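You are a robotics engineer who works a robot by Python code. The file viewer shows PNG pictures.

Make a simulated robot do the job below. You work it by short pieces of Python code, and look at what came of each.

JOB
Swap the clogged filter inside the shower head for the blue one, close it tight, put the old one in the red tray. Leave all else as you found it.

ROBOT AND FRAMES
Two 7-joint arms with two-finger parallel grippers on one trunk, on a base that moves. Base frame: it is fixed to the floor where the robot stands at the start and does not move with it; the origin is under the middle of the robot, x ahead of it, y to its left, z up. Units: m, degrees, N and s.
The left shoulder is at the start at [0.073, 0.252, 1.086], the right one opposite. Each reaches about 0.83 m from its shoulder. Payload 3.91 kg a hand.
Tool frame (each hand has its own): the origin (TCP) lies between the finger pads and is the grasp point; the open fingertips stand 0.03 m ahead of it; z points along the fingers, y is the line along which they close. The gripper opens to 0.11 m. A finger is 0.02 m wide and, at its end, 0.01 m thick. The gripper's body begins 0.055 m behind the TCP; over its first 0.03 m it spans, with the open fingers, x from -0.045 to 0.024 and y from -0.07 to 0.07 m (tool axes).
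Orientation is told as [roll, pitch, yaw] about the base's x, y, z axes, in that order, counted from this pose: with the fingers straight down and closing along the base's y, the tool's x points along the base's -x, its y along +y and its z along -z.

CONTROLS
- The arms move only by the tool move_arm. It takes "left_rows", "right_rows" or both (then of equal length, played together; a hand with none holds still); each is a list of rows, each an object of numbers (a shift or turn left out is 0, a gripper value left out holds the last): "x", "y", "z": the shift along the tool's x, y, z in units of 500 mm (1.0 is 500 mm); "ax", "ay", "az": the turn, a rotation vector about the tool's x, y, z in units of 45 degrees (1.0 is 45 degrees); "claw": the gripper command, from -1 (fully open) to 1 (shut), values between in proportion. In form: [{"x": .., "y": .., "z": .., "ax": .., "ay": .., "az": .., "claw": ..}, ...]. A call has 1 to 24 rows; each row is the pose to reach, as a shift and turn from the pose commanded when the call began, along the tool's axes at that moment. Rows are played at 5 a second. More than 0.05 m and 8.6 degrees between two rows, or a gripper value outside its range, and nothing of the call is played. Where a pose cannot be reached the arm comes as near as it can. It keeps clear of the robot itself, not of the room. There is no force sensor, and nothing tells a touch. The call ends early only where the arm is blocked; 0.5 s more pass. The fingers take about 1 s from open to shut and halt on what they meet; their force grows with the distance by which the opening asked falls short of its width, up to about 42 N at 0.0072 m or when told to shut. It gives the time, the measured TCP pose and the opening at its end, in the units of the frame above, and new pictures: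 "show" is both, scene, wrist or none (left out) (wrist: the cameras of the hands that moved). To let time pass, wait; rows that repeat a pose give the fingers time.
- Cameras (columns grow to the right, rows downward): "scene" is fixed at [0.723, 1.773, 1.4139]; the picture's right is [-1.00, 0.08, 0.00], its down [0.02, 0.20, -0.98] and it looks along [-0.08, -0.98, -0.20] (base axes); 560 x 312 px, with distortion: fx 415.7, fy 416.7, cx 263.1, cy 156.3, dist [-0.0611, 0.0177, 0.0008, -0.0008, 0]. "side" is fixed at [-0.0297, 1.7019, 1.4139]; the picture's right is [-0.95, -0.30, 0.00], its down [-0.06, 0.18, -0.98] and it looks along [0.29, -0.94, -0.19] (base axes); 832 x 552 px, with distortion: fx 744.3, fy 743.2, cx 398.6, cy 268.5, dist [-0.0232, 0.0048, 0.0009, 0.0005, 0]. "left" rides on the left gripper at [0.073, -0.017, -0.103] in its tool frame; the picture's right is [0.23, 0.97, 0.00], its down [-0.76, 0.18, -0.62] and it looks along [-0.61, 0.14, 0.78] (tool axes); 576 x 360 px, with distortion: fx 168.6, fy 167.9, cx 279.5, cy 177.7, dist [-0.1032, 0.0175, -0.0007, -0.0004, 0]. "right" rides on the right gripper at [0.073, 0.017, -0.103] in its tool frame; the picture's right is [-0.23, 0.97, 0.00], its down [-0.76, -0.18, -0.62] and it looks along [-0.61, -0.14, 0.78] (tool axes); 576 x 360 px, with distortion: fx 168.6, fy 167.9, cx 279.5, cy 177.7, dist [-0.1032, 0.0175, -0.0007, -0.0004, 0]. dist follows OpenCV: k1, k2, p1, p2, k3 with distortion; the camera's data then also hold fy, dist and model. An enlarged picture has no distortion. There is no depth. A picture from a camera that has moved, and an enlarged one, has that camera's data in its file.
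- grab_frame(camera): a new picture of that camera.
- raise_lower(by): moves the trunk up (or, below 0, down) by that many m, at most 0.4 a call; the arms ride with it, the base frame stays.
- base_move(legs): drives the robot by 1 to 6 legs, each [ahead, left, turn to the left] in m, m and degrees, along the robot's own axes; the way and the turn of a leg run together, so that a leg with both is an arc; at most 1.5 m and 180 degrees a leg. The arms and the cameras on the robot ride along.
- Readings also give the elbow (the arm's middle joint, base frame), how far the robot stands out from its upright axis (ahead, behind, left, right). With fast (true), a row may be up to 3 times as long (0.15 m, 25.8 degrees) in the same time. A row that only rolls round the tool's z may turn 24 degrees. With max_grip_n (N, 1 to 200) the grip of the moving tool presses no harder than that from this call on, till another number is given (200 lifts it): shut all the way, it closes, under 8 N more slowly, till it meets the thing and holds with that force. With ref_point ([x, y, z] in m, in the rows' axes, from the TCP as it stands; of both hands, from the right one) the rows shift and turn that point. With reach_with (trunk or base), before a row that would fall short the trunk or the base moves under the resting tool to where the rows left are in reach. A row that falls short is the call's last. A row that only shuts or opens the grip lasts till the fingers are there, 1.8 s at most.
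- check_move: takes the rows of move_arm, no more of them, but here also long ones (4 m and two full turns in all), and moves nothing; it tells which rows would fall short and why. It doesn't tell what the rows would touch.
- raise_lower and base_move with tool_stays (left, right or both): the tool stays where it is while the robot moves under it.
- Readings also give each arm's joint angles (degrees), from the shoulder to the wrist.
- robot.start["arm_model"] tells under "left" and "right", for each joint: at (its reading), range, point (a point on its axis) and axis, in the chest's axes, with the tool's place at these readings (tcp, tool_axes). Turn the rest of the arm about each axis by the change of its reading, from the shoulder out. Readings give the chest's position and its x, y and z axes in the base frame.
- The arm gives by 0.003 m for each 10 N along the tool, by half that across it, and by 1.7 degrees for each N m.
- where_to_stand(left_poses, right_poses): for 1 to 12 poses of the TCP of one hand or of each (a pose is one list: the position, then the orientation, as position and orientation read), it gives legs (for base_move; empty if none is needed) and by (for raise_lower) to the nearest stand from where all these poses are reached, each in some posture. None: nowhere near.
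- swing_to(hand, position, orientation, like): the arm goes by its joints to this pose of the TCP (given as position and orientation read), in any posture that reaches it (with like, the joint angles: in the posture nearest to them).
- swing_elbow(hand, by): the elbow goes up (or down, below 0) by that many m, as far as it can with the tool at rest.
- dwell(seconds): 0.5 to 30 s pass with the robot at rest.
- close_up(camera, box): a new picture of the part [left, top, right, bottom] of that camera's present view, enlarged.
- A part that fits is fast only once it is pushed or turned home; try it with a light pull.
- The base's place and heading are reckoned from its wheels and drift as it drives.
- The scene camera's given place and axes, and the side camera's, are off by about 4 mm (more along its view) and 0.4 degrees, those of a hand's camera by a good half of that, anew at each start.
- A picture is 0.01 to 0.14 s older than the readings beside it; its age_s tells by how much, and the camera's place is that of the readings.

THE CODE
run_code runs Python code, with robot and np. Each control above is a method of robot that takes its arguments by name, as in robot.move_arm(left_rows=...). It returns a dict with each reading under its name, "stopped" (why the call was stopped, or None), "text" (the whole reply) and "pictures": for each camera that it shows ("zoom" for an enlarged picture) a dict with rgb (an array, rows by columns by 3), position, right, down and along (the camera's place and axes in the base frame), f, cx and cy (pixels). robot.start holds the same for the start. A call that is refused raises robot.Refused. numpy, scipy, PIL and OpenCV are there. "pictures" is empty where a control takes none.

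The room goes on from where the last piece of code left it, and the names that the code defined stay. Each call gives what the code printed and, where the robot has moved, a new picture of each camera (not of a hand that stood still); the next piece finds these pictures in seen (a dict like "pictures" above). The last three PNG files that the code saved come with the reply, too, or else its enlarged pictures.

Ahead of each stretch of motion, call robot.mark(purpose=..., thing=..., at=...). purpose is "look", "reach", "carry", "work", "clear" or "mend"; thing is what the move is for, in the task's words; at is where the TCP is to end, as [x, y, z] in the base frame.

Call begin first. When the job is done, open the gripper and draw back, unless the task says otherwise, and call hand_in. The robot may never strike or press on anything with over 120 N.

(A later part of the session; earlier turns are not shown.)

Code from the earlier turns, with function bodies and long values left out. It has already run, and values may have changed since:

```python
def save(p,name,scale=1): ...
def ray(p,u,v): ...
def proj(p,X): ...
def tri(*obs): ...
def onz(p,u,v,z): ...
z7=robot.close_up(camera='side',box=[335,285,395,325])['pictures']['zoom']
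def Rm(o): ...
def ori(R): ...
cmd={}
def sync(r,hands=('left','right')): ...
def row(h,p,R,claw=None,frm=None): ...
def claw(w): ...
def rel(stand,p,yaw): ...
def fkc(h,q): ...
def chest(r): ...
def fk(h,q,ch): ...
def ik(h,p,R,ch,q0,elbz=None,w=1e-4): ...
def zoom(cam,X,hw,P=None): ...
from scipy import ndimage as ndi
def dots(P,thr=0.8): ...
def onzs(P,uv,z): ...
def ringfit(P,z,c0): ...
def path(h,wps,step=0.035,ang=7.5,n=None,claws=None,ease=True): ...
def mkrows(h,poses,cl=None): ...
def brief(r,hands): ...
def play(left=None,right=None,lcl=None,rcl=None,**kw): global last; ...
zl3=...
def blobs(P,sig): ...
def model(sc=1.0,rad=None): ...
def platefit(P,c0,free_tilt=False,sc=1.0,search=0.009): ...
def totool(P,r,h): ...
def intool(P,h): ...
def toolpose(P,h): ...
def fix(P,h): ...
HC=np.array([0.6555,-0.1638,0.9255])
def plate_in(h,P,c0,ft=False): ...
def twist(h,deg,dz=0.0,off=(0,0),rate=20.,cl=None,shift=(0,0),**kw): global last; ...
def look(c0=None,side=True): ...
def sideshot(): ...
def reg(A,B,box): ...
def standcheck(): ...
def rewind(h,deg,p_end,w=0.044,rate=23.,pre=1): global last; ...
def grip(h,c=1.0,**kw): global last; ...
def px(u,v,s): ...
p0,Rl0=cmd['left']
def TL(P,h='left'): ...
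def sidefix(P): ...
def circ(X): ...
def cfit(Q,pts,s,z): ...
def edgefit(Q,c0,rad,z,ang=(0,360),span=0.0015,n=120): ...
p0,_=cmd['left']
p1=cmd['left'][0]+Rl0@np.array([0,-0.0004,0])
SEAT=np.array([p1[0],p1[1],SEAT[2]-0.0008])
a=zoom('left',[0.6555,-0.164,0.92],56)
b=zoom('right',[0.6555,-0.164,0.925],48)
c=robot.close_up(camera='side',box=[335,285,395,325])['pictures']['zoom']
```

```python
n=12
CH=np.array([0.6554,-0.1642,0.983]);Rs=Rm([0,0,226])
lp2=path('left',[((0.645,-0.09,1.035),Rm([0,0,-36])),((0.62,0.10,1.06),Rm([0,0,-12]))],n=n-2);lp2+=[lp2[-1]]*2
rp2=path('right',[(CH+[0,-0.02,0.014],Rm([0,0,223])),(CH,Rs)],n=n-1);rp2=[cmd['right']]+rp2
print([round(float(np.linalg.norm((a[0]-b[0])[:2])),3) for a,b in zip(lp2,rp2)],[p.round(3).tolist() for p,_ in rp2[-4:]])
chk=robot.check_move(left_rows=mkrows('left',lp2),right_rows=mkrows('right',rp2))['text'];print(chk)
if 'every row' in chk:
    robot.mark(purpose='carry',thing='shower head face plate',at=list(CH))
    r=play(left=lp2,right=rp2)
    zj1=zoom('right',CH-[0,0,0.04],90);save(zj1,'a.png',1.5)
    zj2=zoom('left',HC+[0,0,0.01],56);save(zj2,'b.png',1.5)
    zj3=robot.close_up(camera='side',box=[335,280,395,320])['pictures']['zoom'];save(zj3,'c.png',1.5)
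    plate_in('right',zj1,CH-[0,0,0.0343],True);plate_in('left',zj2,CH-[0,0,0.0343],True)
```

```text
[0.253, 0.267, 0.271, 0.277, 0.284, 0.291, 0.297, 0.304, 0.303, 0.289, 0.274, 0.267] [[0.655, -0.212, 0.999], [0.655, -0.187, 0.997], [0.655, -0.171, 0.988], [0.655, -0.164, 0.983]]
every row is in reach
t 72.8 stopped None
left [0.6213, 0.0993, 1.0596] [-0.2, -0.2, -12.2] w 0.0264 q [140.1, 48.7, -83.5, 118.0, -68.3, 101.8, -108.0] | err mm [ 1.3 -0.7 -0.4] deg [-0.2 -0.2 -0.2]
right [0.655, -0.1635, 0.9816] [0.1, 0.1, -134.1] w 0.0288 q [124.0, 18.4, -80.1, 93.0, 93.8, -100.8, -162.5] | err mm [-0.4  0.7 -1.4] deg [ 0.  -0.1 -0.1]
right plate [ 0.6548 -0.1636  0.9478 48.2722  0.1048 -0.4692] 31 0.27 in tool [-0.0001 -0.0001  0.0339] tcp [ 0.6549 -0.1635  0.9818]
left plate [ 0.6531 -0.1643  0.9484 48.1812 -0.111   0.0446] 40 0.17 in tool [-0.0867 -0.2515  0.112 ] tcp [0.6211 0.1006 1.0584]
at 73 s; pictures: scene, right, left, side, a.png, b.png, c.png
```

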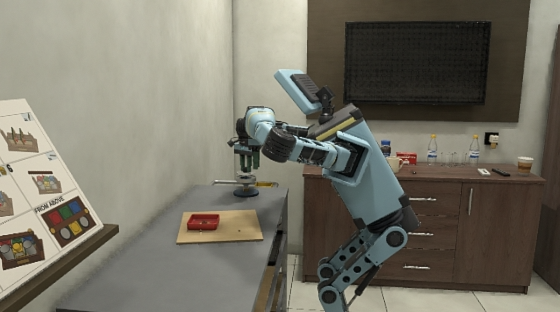

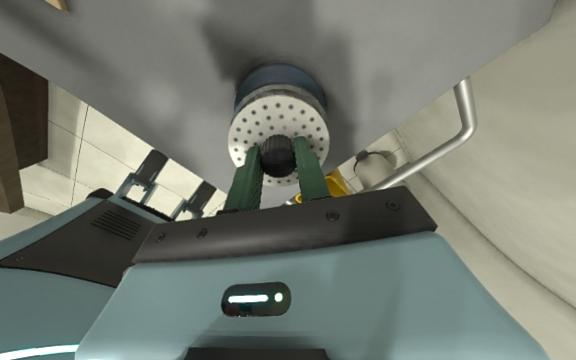

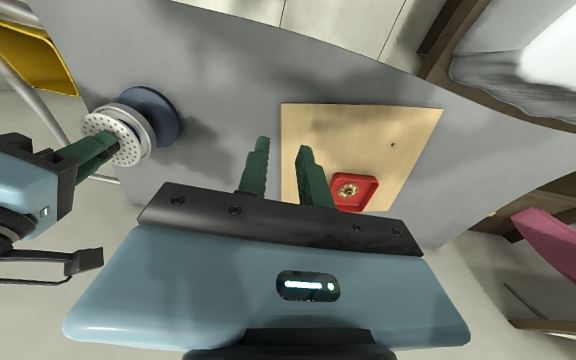

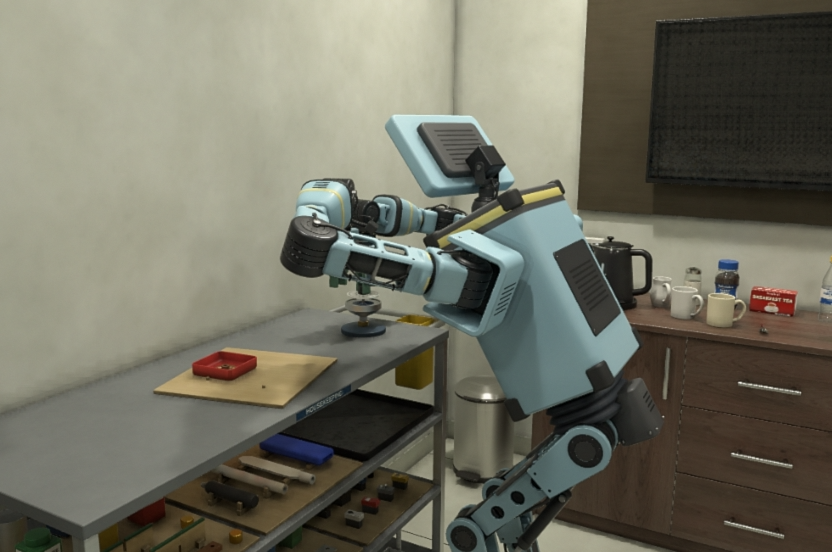

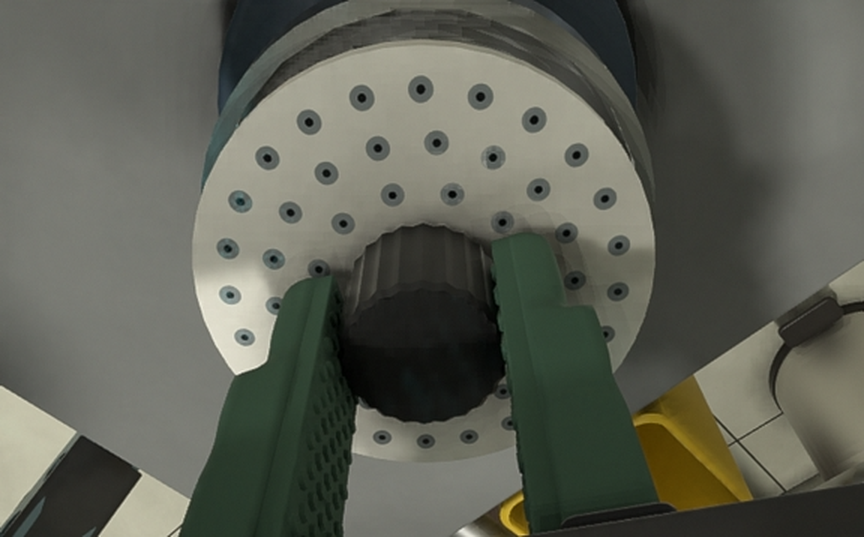

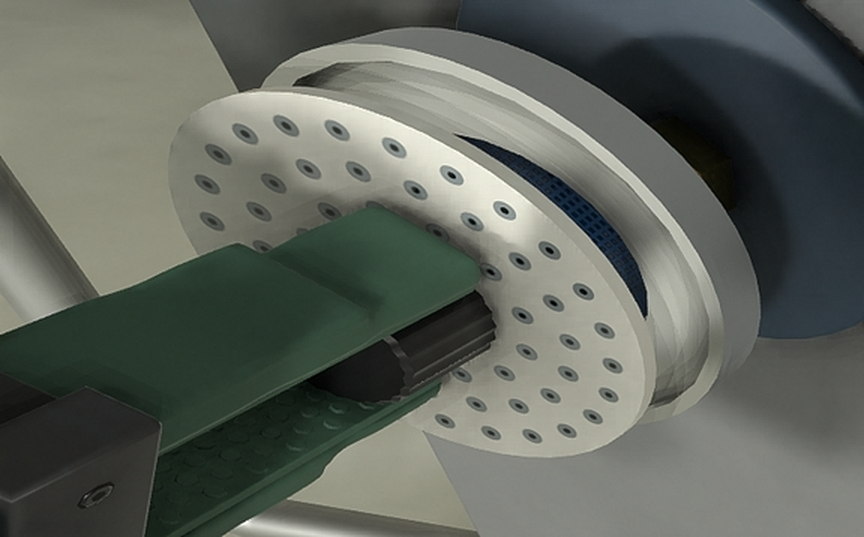

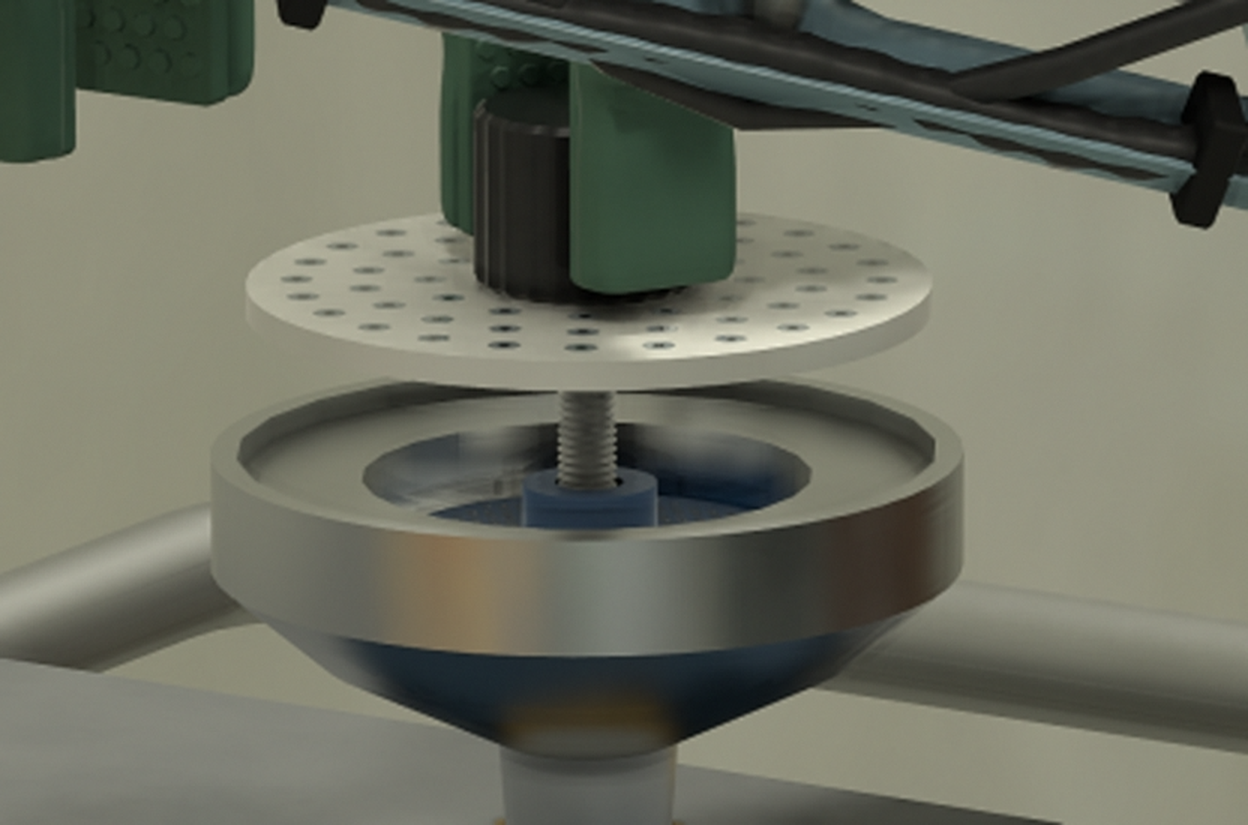

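```python
for nm,P,c0 in (('before',zl3,HC),('now',zj2,CH-[0,0,0.0343])):
    Q=fix(P,'left');x,n,e,_=platefit(Q,c0);print(nm,'plate',x.round(4),'rim',[edgefit(Q,(0.6535,-0.1635),0.05,z,ang=(20,260),span=0.002) for z in (0.924,0.925)])
zj4=robot.close_up(camera='scene',box=[225,162,267,190])['pictures']['zoom'];save(zj4,'a.png',2)
```

```text
before plate [ 0.6532 -0.1632  0.925   9.3582] rim [(array([ 0.6533, -0.1634]), np.float64(0.1002), 91), (array([ 0.6528, -0.1622]), np.float64(0.0997), 88)]
now plate [ 0.653  -0.1641  0.9485 48.1997] rim [(array([ 0.6541, -0.1657]), np.float64(0.1005), 49), (array([ 0.6537, -0.1647]), np.float64(0.1002), 75)]
at 73 s; pictures: a.png
```

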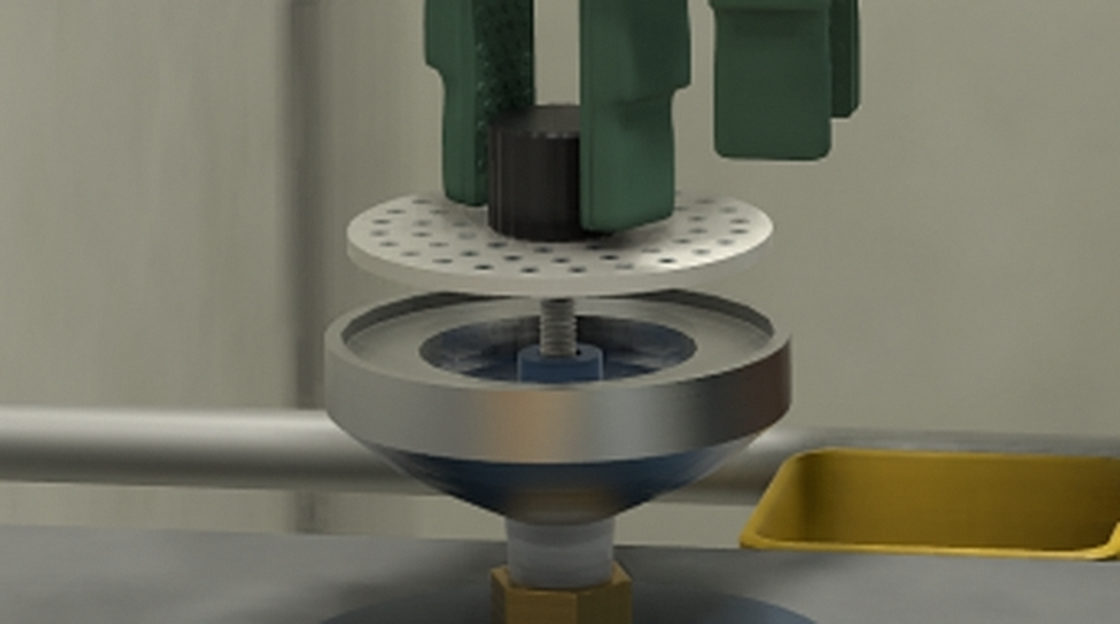

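```python
AX=np.array([0.6558,-0.1645,0.0])
robot.mark(purpose='carry',thing='shower head face plate onto the stud',at=list(AX+[0,0,0.9637]))
r=play(right=[(AX+[0,0,z],Rs) for z in (0.981,0.977,0.973,0.969,0.966,0.9637)])
def fine():
    return robot.close_up(camera='side',box=[335,285,395,325])['pictures']['zoom']
look();f0=fine();save(f0,'c.png',1.5)
```

```text
t 74.1 stopped None
right [0.6565, -0.1634, 0.964] [0.1, 0.0, -134.1] w 0.0288 q [122.1, 18.7, -81.0, 93.6, 92.1, -99.5, -162.5] | err mm [0.7 1.1 0.3] deg [-0.1 -0.1 -0.1]
right plate [ 0.654  -0.1646  0.9293 48.347 ] 31 0.31 in tool [-0.0001 -0.0001  0.034 ] tcp [ 0.6542 -0.1646  0.9633]
left plate [ 0.6541 -0.1649  0.9302 48.1141] 39 0.14 in tool [-0.0876 -0.2518  0.1303] tcp [0.6213 0.1007 1.0585]
at 74 s; pictures: scene, right, side, a.png, b.png, c.png
```

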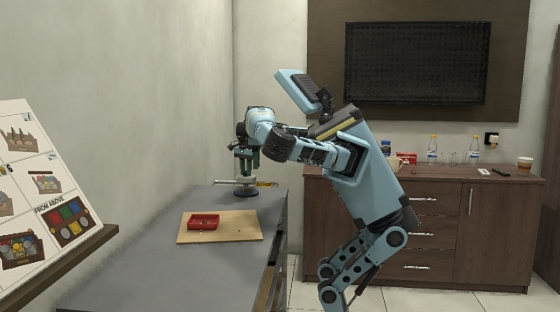

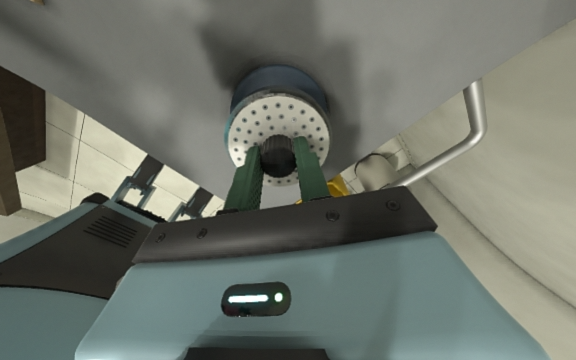

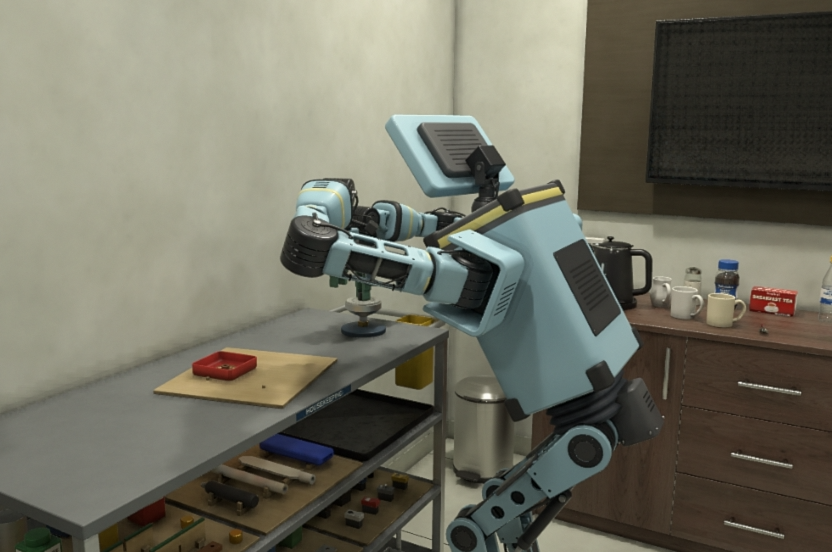

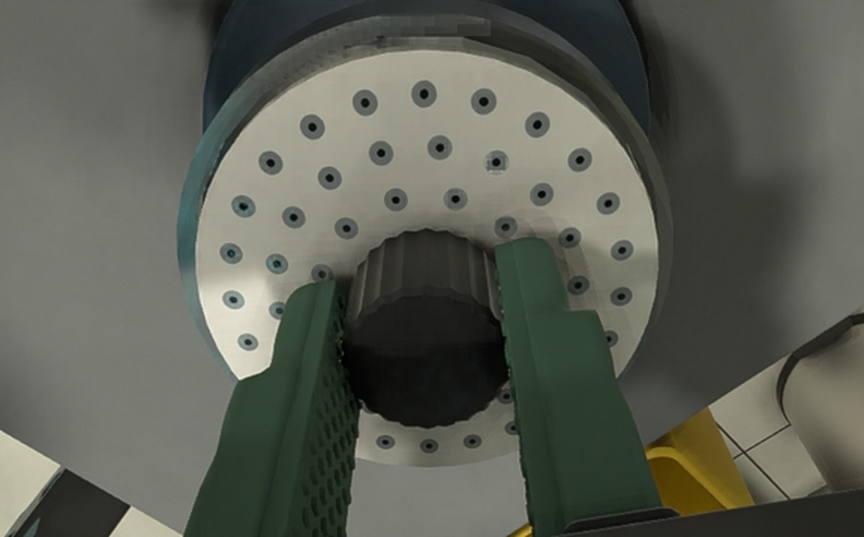

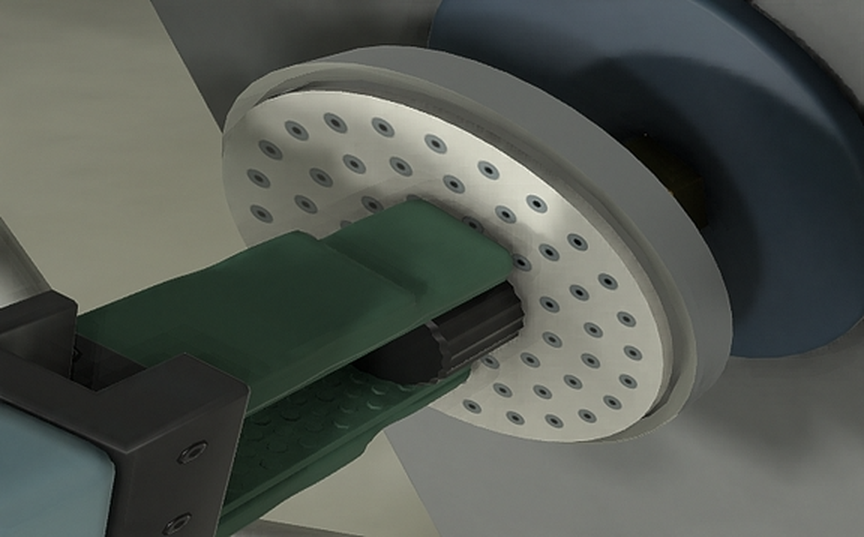

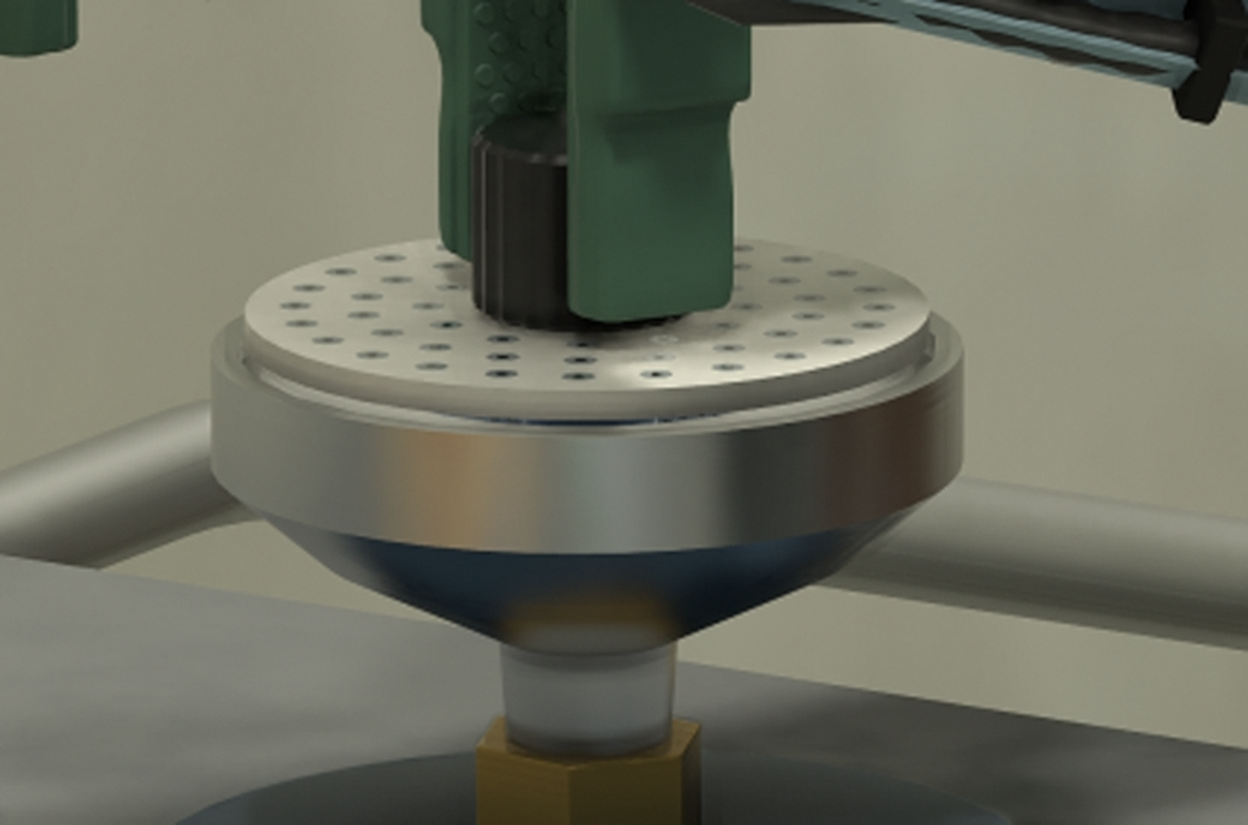

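```python
def front(P):
    g=ndi.gaussian_filter(P['rgb'].astype(float).mean(2),(0.7,3))
    out=[]
    for u in (330,360,390,420):
        col=g[235:292,u];gr=-np.gradient(col);idx=[i for i in range(1,len(gr)-1) if gr[i]>=gr[i-1] and gr[i]>gr[i+1] and gr[i]>2]
        out.append([round(235+i+0.5*(gr[i-1]-gr[i+1])/(gr[i-1]-2*gr[i]+gr[i+1]),1) for i in idx])
    return [[float(x) for x in o] for o in out]
print(front(z7));print(front(f0))
robot.mark(purpose='work',thing='shower head knob (screw shut)',at=list(AX+[0,0,0.962]))
r=twist('right',-324,-0.0017,rate=21)
look();f1=fine();save(f1,'c.png',1.5);print(front(f1))
```

```text
[[244.7, 259.0, 281.5], [271.1, 283.1, 287.8], [261.1, 283.2], [248.6, 282.7]]
[[246.7, 258.0, 267.2, 271.8, 277.6, 284.8], [259.8, 268.3, 273.8, 279.5, 286.5], [237.9, 248.6, 259.9, 268.1, 273.7, 279.6], [249.9, 253.7, 259.5, 268.0, 273.5, 279.2, 286.2]]
t 77.9 stopped None
right [0.6554, -0.1636, 0.9628] [0.0, 0.0, -98.0] w 0.0288 q [127.4, 19.3, -87.5, 93.8, 96.6, -94.2, 161.1] | err mm [-0.4  0.9  0.8] deg [ 0.  0. -0.]
right plate [ 0.6543 -0.1645  0.9283 24.4381] 31 0.29 in tool [-0.0002 -0.0001  0.0342] tcp [ 0.6544 -0.1642  0.9625]
left plate [ 0.6539 -0.1648  0.9283 25.617 ] 34 0.18 in tool [-0.0878 -0.2519  0.1318] tcp [0.6209 0.1009 1.0581]
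[[244.0, 267.7, 272.4, 281.3], [257.2, 268.7, 274.0, 284.6], [236.7, 247.1, 269.3, 274.6, 284.0], [245.8, 257.6, 268.2, 274.0]]
at 78 s; pictures: scene, right, side, a.png, b.png, c.png
```

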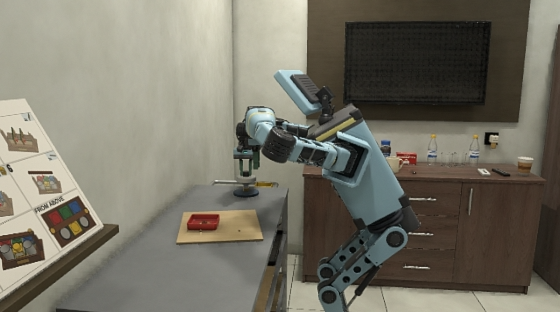

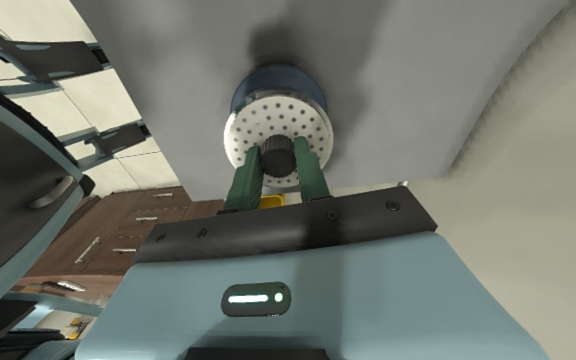

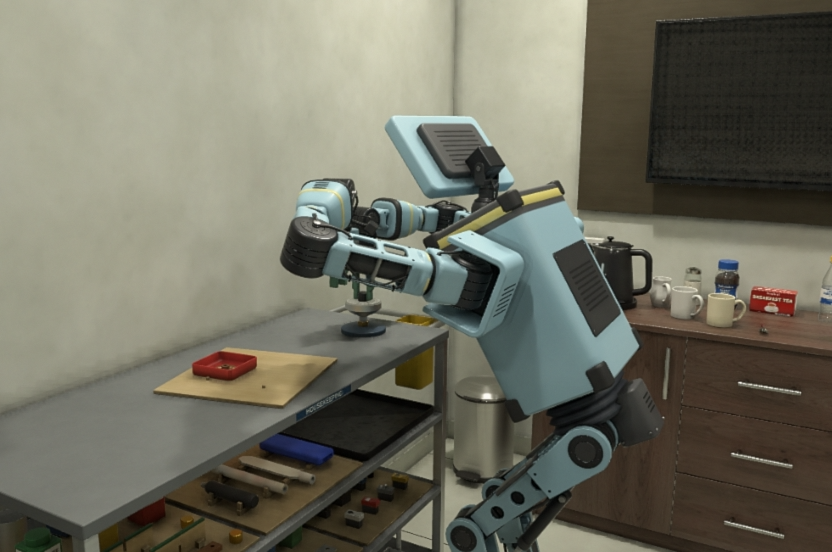

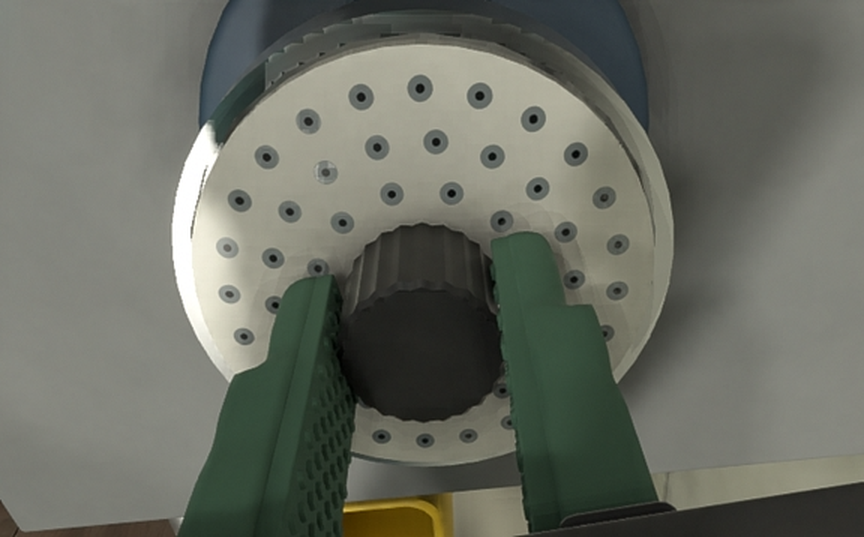

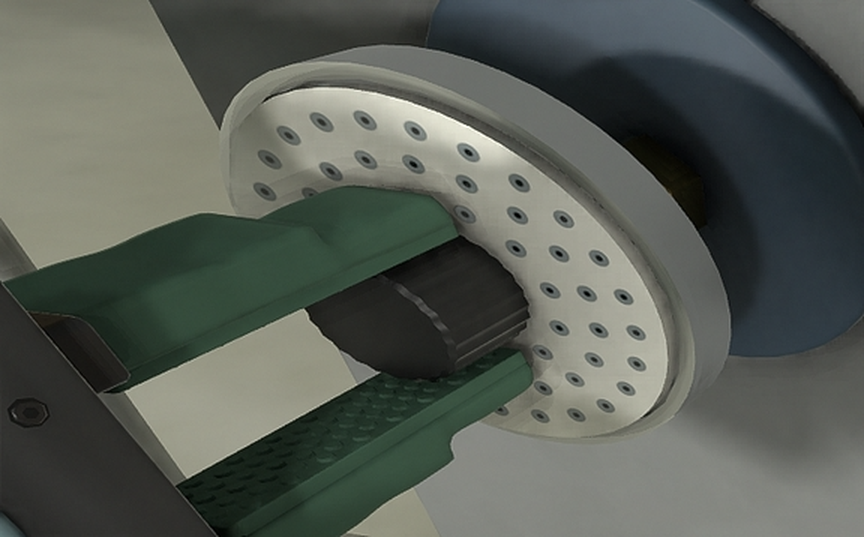

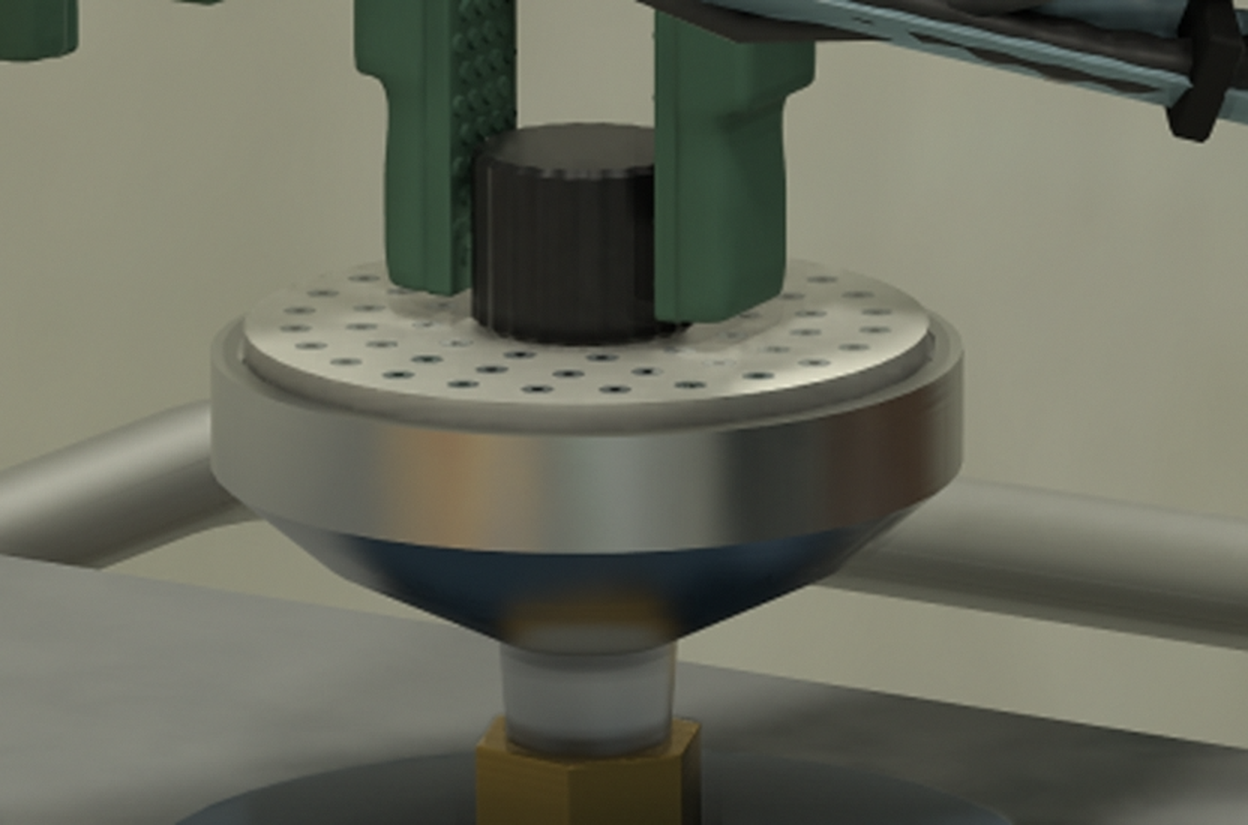

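```python
p0,Rr=cmd['right']
robot.mark(purpose='work',thing='shower head knob (light pull to check the thread)',at=list(p0+[0,0,0.003]))
r=play(right=[(p0+[0,0,0.0015],Rr),(p0+[0,0,0.003],Rr)])
f2=fine();save(f2,'c.png',1.5);print(front(f2))
```

```text
t 78.4 stopped None
right [0.6555, -0.1636, 0.9628] [-0.1, 0.0, -98.0] w 0.0288 q [127.4, 19.2, -87.5, 93.6, 96.6, -94.3, 161.1] | err mm [-0.3  0.9 -2.2] deg [ 0.   0.1 -0. ]
[[243.8, 267.7, 272.5, 281.3], [257.1, 269.0, 274.2, 284.6], [236.6, 269.4, 275.1, 278.7, 283.6], [245.8, 268.3, 274.0, 279.5]]
at 78 s; pictures: scene, side, c.png
```

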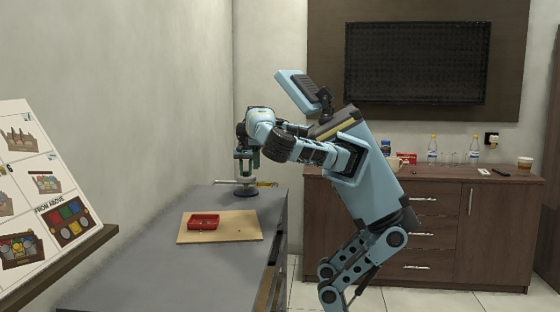

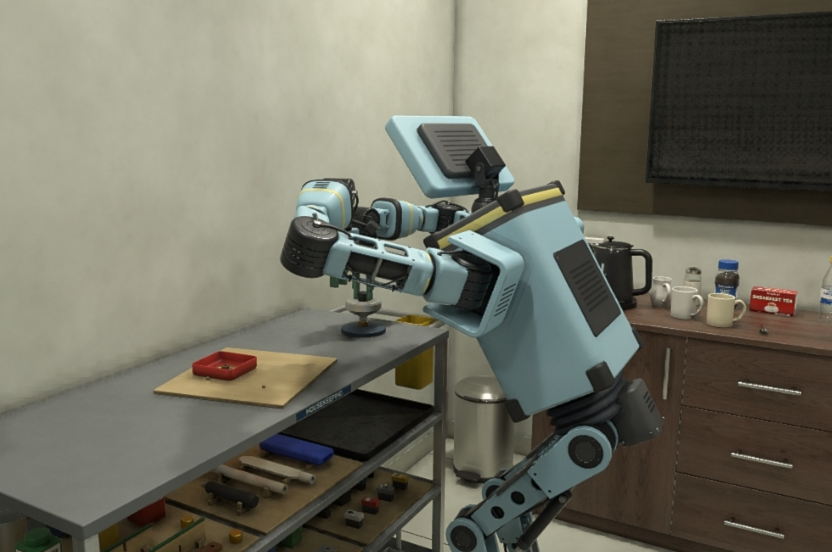

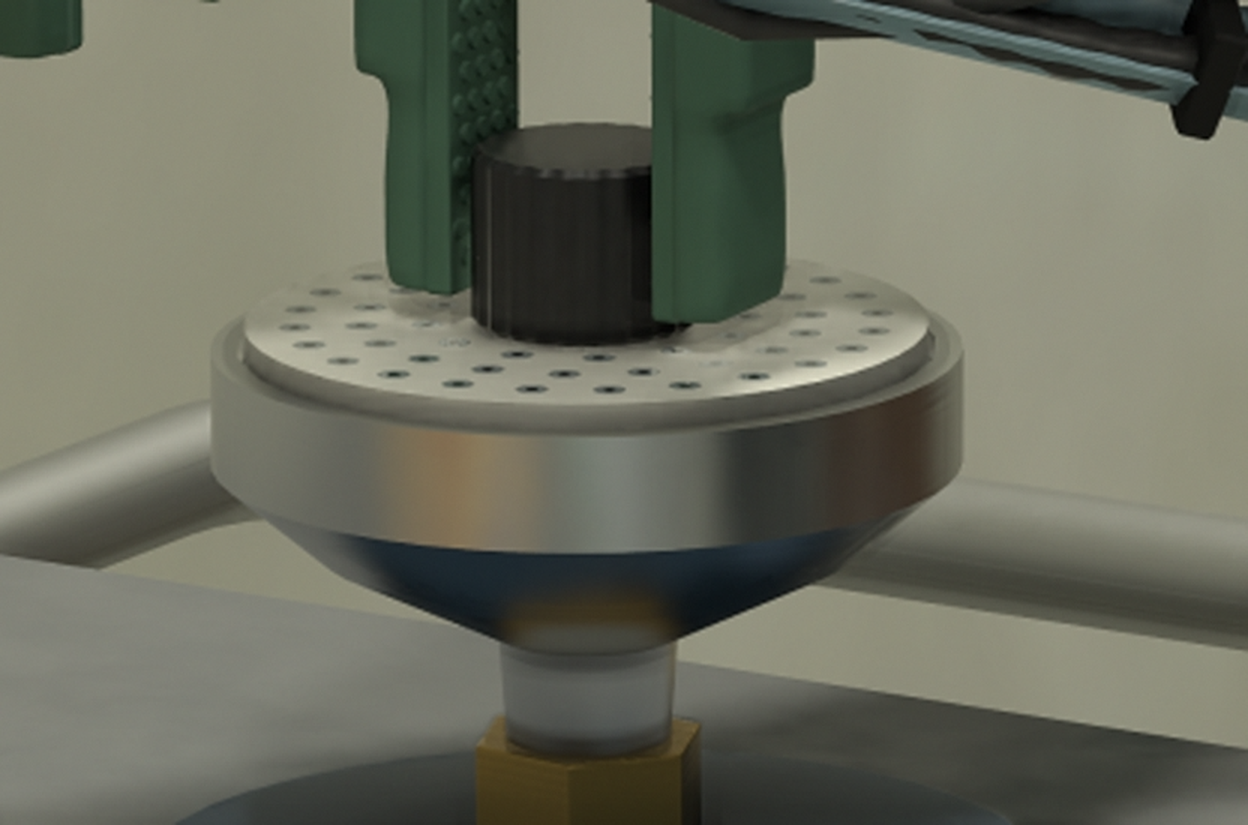

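```python
AX=np.array([0.6555,-0.1642,0.0])
robot.mark(purpose='work',thing='shower head knob (regrip and screw shut)',at=list(AX+[0,0,0.961]))
r=rewind('right',326,AX+[0,0,0.9628])
a=zoom('right',HC,90);plate_in('right',a,HC+[0,0,0.003])
grip('right')
r=twist('right',-328,-0.0018,rate=21)
look();f3=fine();save(f3,'c.png',1.5);print(front(f3))
```

```text
t 82.4 stopped None
right [0.6558, -0.1634, 0.9625] [0.2, -0.3, -132.0] w 0.0434 q [122.1, 18.5, -80.8, 93.5, 91.9, -99.8, -164.5] | err mm [ 0.3  0.8 -0.3] deg [-0.4  0.1  0. ]
right plate [ 0.6565 -0.1632  0.9288 25.7642] 32 0.31 in tool [-0.0002  0.0001  0.0338] tcp [ 0.6566 -0.1628  0.9625]
t 83.0 stopped None
right [0.6558, -0.1634, 0.9628] [0.3, -0.3, -132.0] w 0.0287 q [122.2, 18.5, -80.7, 93.5, 91.9, -99.8, -164.5] | err mm [0.3 0.8 0. ] deg [-0.4 -0.   0. ]
t 86.9 stopped None
right [0.6572, -0.1642, 0.9622] [0.2, -0.1, -100.0] w 0.0287 q [128.1, 19.2, -88.0, 93.8, 97.0, -94.0, 163.2] | err mm [1.7 0.  1.2] deg [-0.1 -0.2  0. ]
right plate [ 0.655  -0.164   0.9271 56.2925] 32 0.27 in tool [-0.0005 -0.0002  0.0341] tcp [ 0.6551 -0.1636  0.9612]
left plate [ 0.6543 -0.1652  0.9276 56.1042] 35 0.2 in tool [-0.088  -0.2519  0.1335] tcp [0.6209 0.1007 1.0588]
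[[273.4, 281.5], [251.8, 263.1, 274.6, 282.4], [275.2, 282.9], [252.4, 263.1, 274.1]]
at 87 s; pictures: scene, side, a.png, b.png, c.png
```

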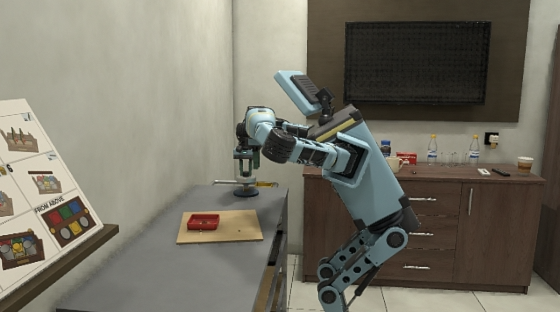

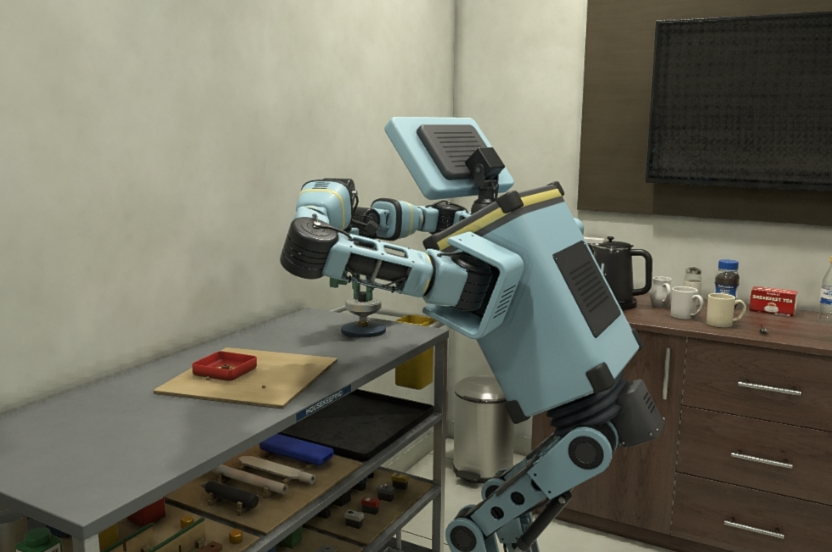

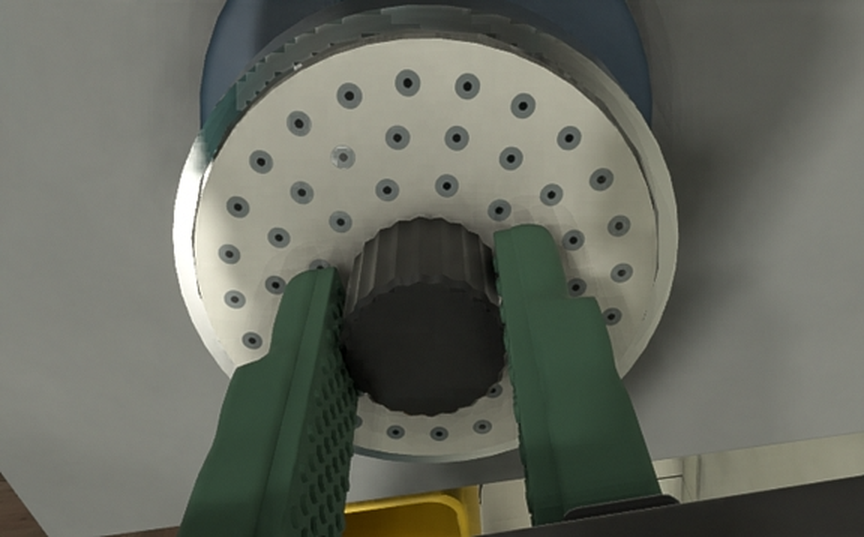

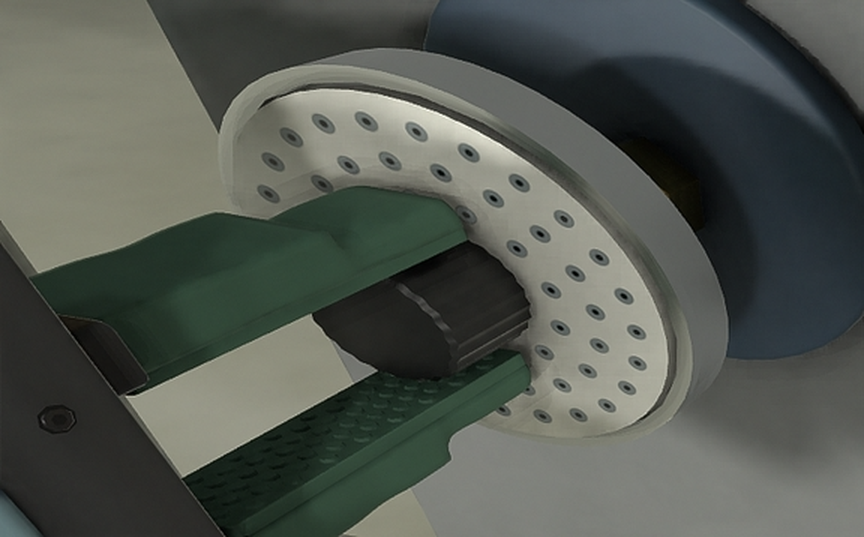

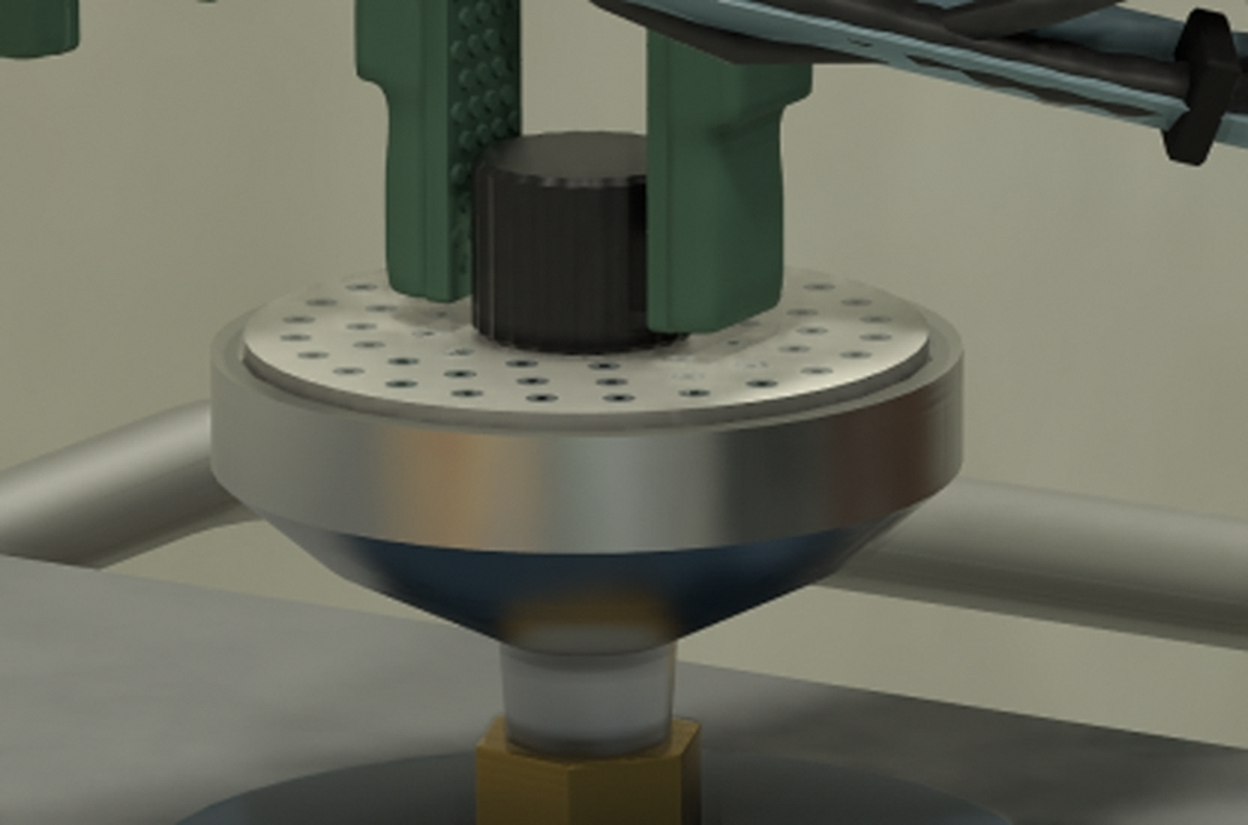

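```python
robot.mark(purpose='work',thing='shower head knob (regrip and screw shut)',at=list(AX+[0,0,0.960]))
r=rewind('right',328,AX+[0,0,0.9615])
a=zoom('right',HC,90);plate_in('right',a,HC+[0,0,0.002])
grip('right')
r=twist('right',-328,-0.0016,rate=21)
look();f4=fine();save(f4,'c.png',1.5);print(front(f4))
```

```text
t 90.9 stopped None
right [0.6564, -0.1647, 0.9606] [-0.1, -0.1, -131.9] w 0.0439 q [122.4, 18.7, -80.5, 93.6, 92.2, -99.9, -164.6] | err mm [ 0.9 -0.5 -0.9] deg [-0.   0.1  0.1]
right plate [ 0.6551 -0.1639  0.927  56.5713] 31 0.36 in tool [-0.    -0.     0.034] tcp [ 0.6552 -0.164   0.961 ]
t 91.5 stopped None
right [0.6565, -0.1645, 0.9606] [-0.1, -0.2, -131.9] w 0.0288 q [122.4, 18.6, -80.5, 93.6, 92.2, -99.9, -164.6] | err mm [ 1.  -0.3 -0.9] deg [-0.1  0.2  0.1]
t 95.3 stopped None
right [0.6558, -0.1645, 0.9599] [-0.1, -0.1, -100.2] w 0.0288 q [128.1, 19.2, -87.8, 93.7, 97.1, -94.2, 163.3] | err mm [ 0.3 -0.3  0. ] deg [-0.1  0.1 -0.2]
right plate [ 0.6564 -0.1638  0.9259 27.8657] 31 0.32 in tool [-0.0002 -0.0001  0.0341] tcp [ 0.6565 -0.1637  0.96  ]
left plate [ 0.654  -0.1649  0.9256 29.0206] 34 0.19 in tool [-0.0879 -0.2514  0.1346] tcp [0.6209 0.1004 1.0583]
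[[256.1, 266.6, 279.2], [246.2, 269.1, 280.1], [258.3, 280.7], [268.2, 279.6]]
at 95 s; pictures: scene, side, a.png, b.png, c.png
```

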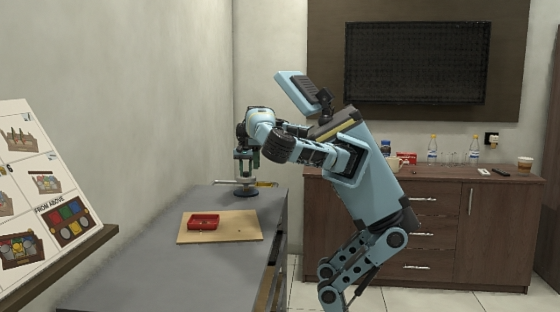

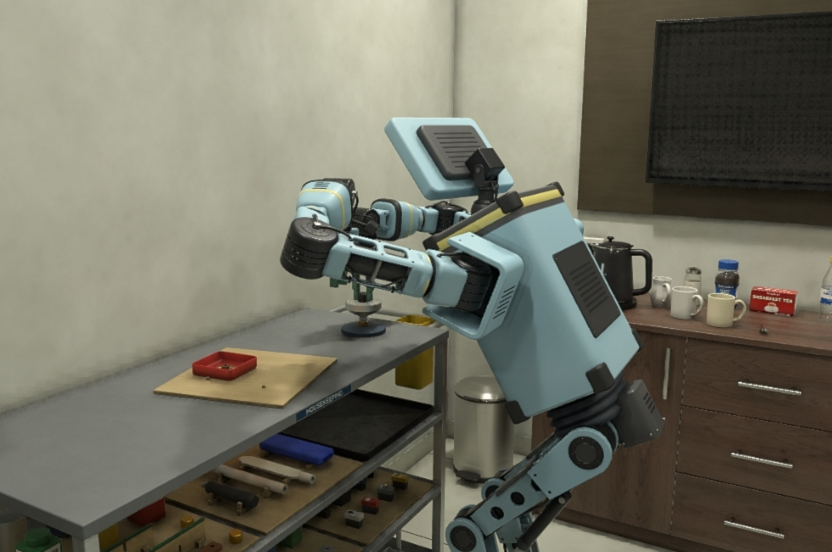

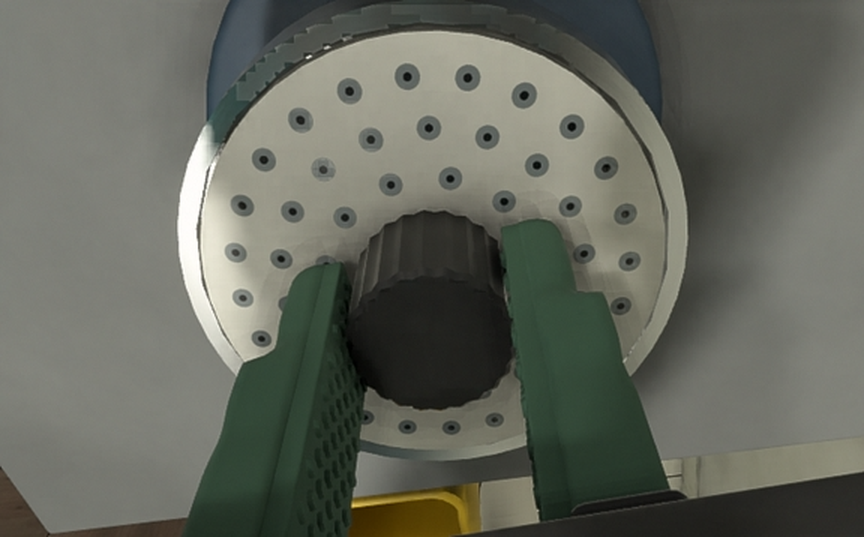

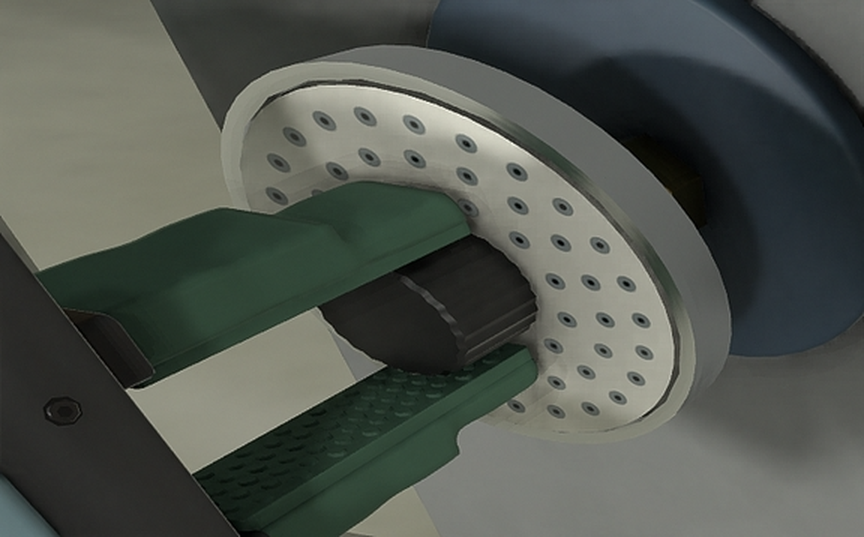

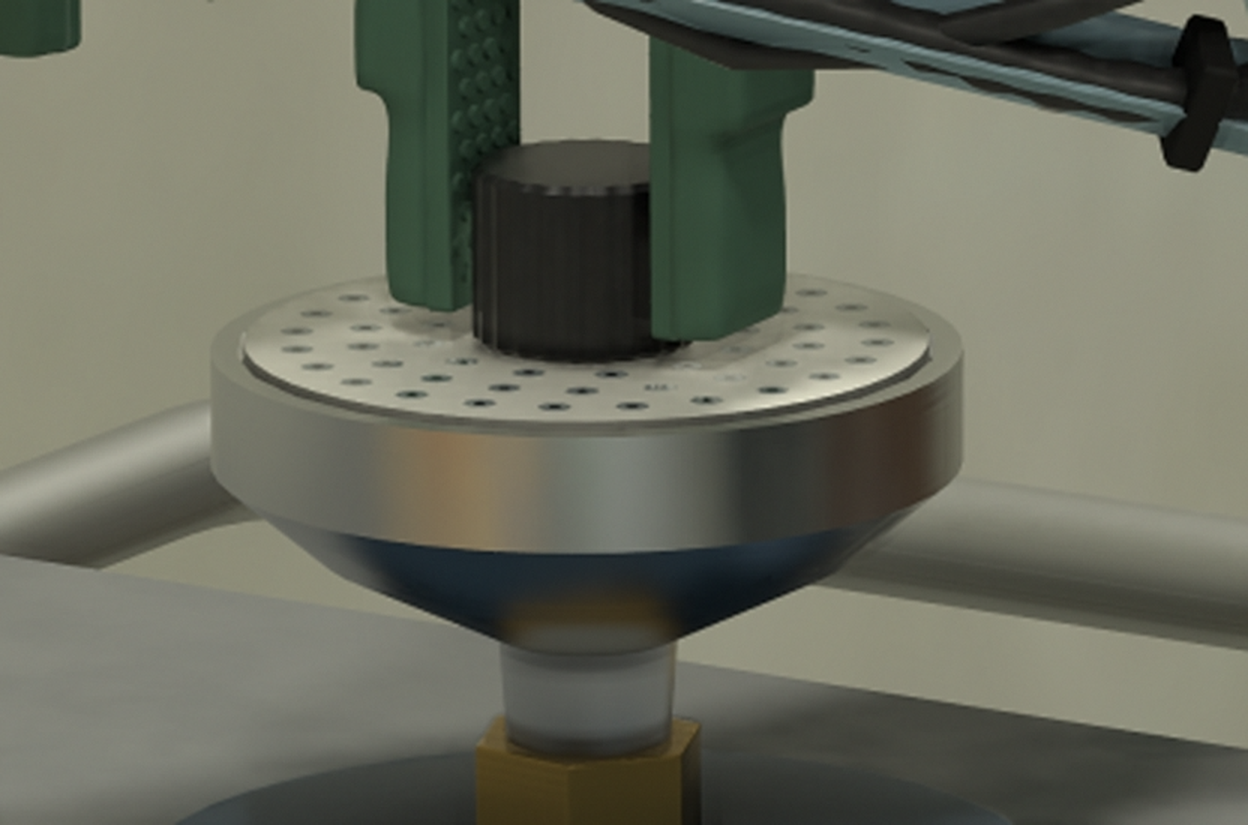

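```python
def hexedge(P):
    g=P['rgb'].astype(float)[515:545,:,:].mean((0,2));gr=np.gradient(ndi.gaussian_filter1d(g,1.2));out=[]
    for i in range(305,480):
        if abs(gr[i])>0.6 and abs(gr[i])>=abs(gr[i-1]) and abs(gr[i])>abs(gr[i+1]): out.append((round(float(i+0.5*(gr[i-1]-gr[i+1])/(gr[i-1]-2*gr[i]+gr[i+1])),1),round(float(gr[i]),1)))
    return out
print(hexedge(z7));print(hexedge(f4))
robot.mark(purpose='work',thing='shower head knob (regrip and tighten)',at=list(AX+[0,0,0.9593]))
r=rewind('right',250,AX+[0,0,0.9602])
grip('right')
r=twist('right',-120,-0.0008,rate=18)
look();f5=fine();save(f5,'c.png',1.5);print(front(f5),hexedge(f5))
```

```text
[(318.1, -0.6), (451.5, -1.3), (466.7, 3.0)]
[(319.7, -0.7), (378.6, -1.4), (453.6, -5.0), (466.9, 5.1)]
t 98.5 stopped None
right [0.6561, -0.1644, 0.9602] [0.0, -0.1, 150.1] w 0.0442 q [122.5, 18.8, -81.6, 93.6, 92.5, -98.7, -86.7] | err mm [ 0.6 -0.2  0. ] deg [0.  0.1 0.1]
t 99.1 stopped None
right [0.656, -0.165, 0.9602] [0.0, -0.1, 150.1] w 0.0287 q [122.5, 18.9, -81.6, 93.7, 92.4, -98.7, -86.8] | err mm [ 0.5 -0.8  0. ] deg [0.  0.1 0.1]
t 101.1 stopped None
right [0.6559, -0.1648, 0.9596] [0.0, -0.1, 30.8] w 0.0288 q [124.0, 19.0, -83.6, 93.8, 93.5, -97.2, 32.6] | err mm [ 0.4 -0.6  0.2] deg [ 0.1 -0.1  0.8]
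right plate [ 0.656  -0.1658  0.9254 45.0858] 31 0.19 in tool [ 0.0005 -0.0001  0.034 ] tcp [ 0.6563 -0.1654  0.9595]
left plate [ 0.6539 -0.1651  0.9259 46.0745] 43 0.17 in tool [-0.0879 -0.2516  0.1341] tcp [0.6208 0.1003 1.0582]
[[245.5, 257.3, 268.4, 280.7, 285.7], [281.6], [236.1, 260.1, 282.0], [269.6, 281.4]] [(319.7, -0.6), (377.9, -1.5), (453.5, -4.6), (467.6, 4.3)]
at 101 s; pictures: scene, right, side, a.png, b.png, c.png
```

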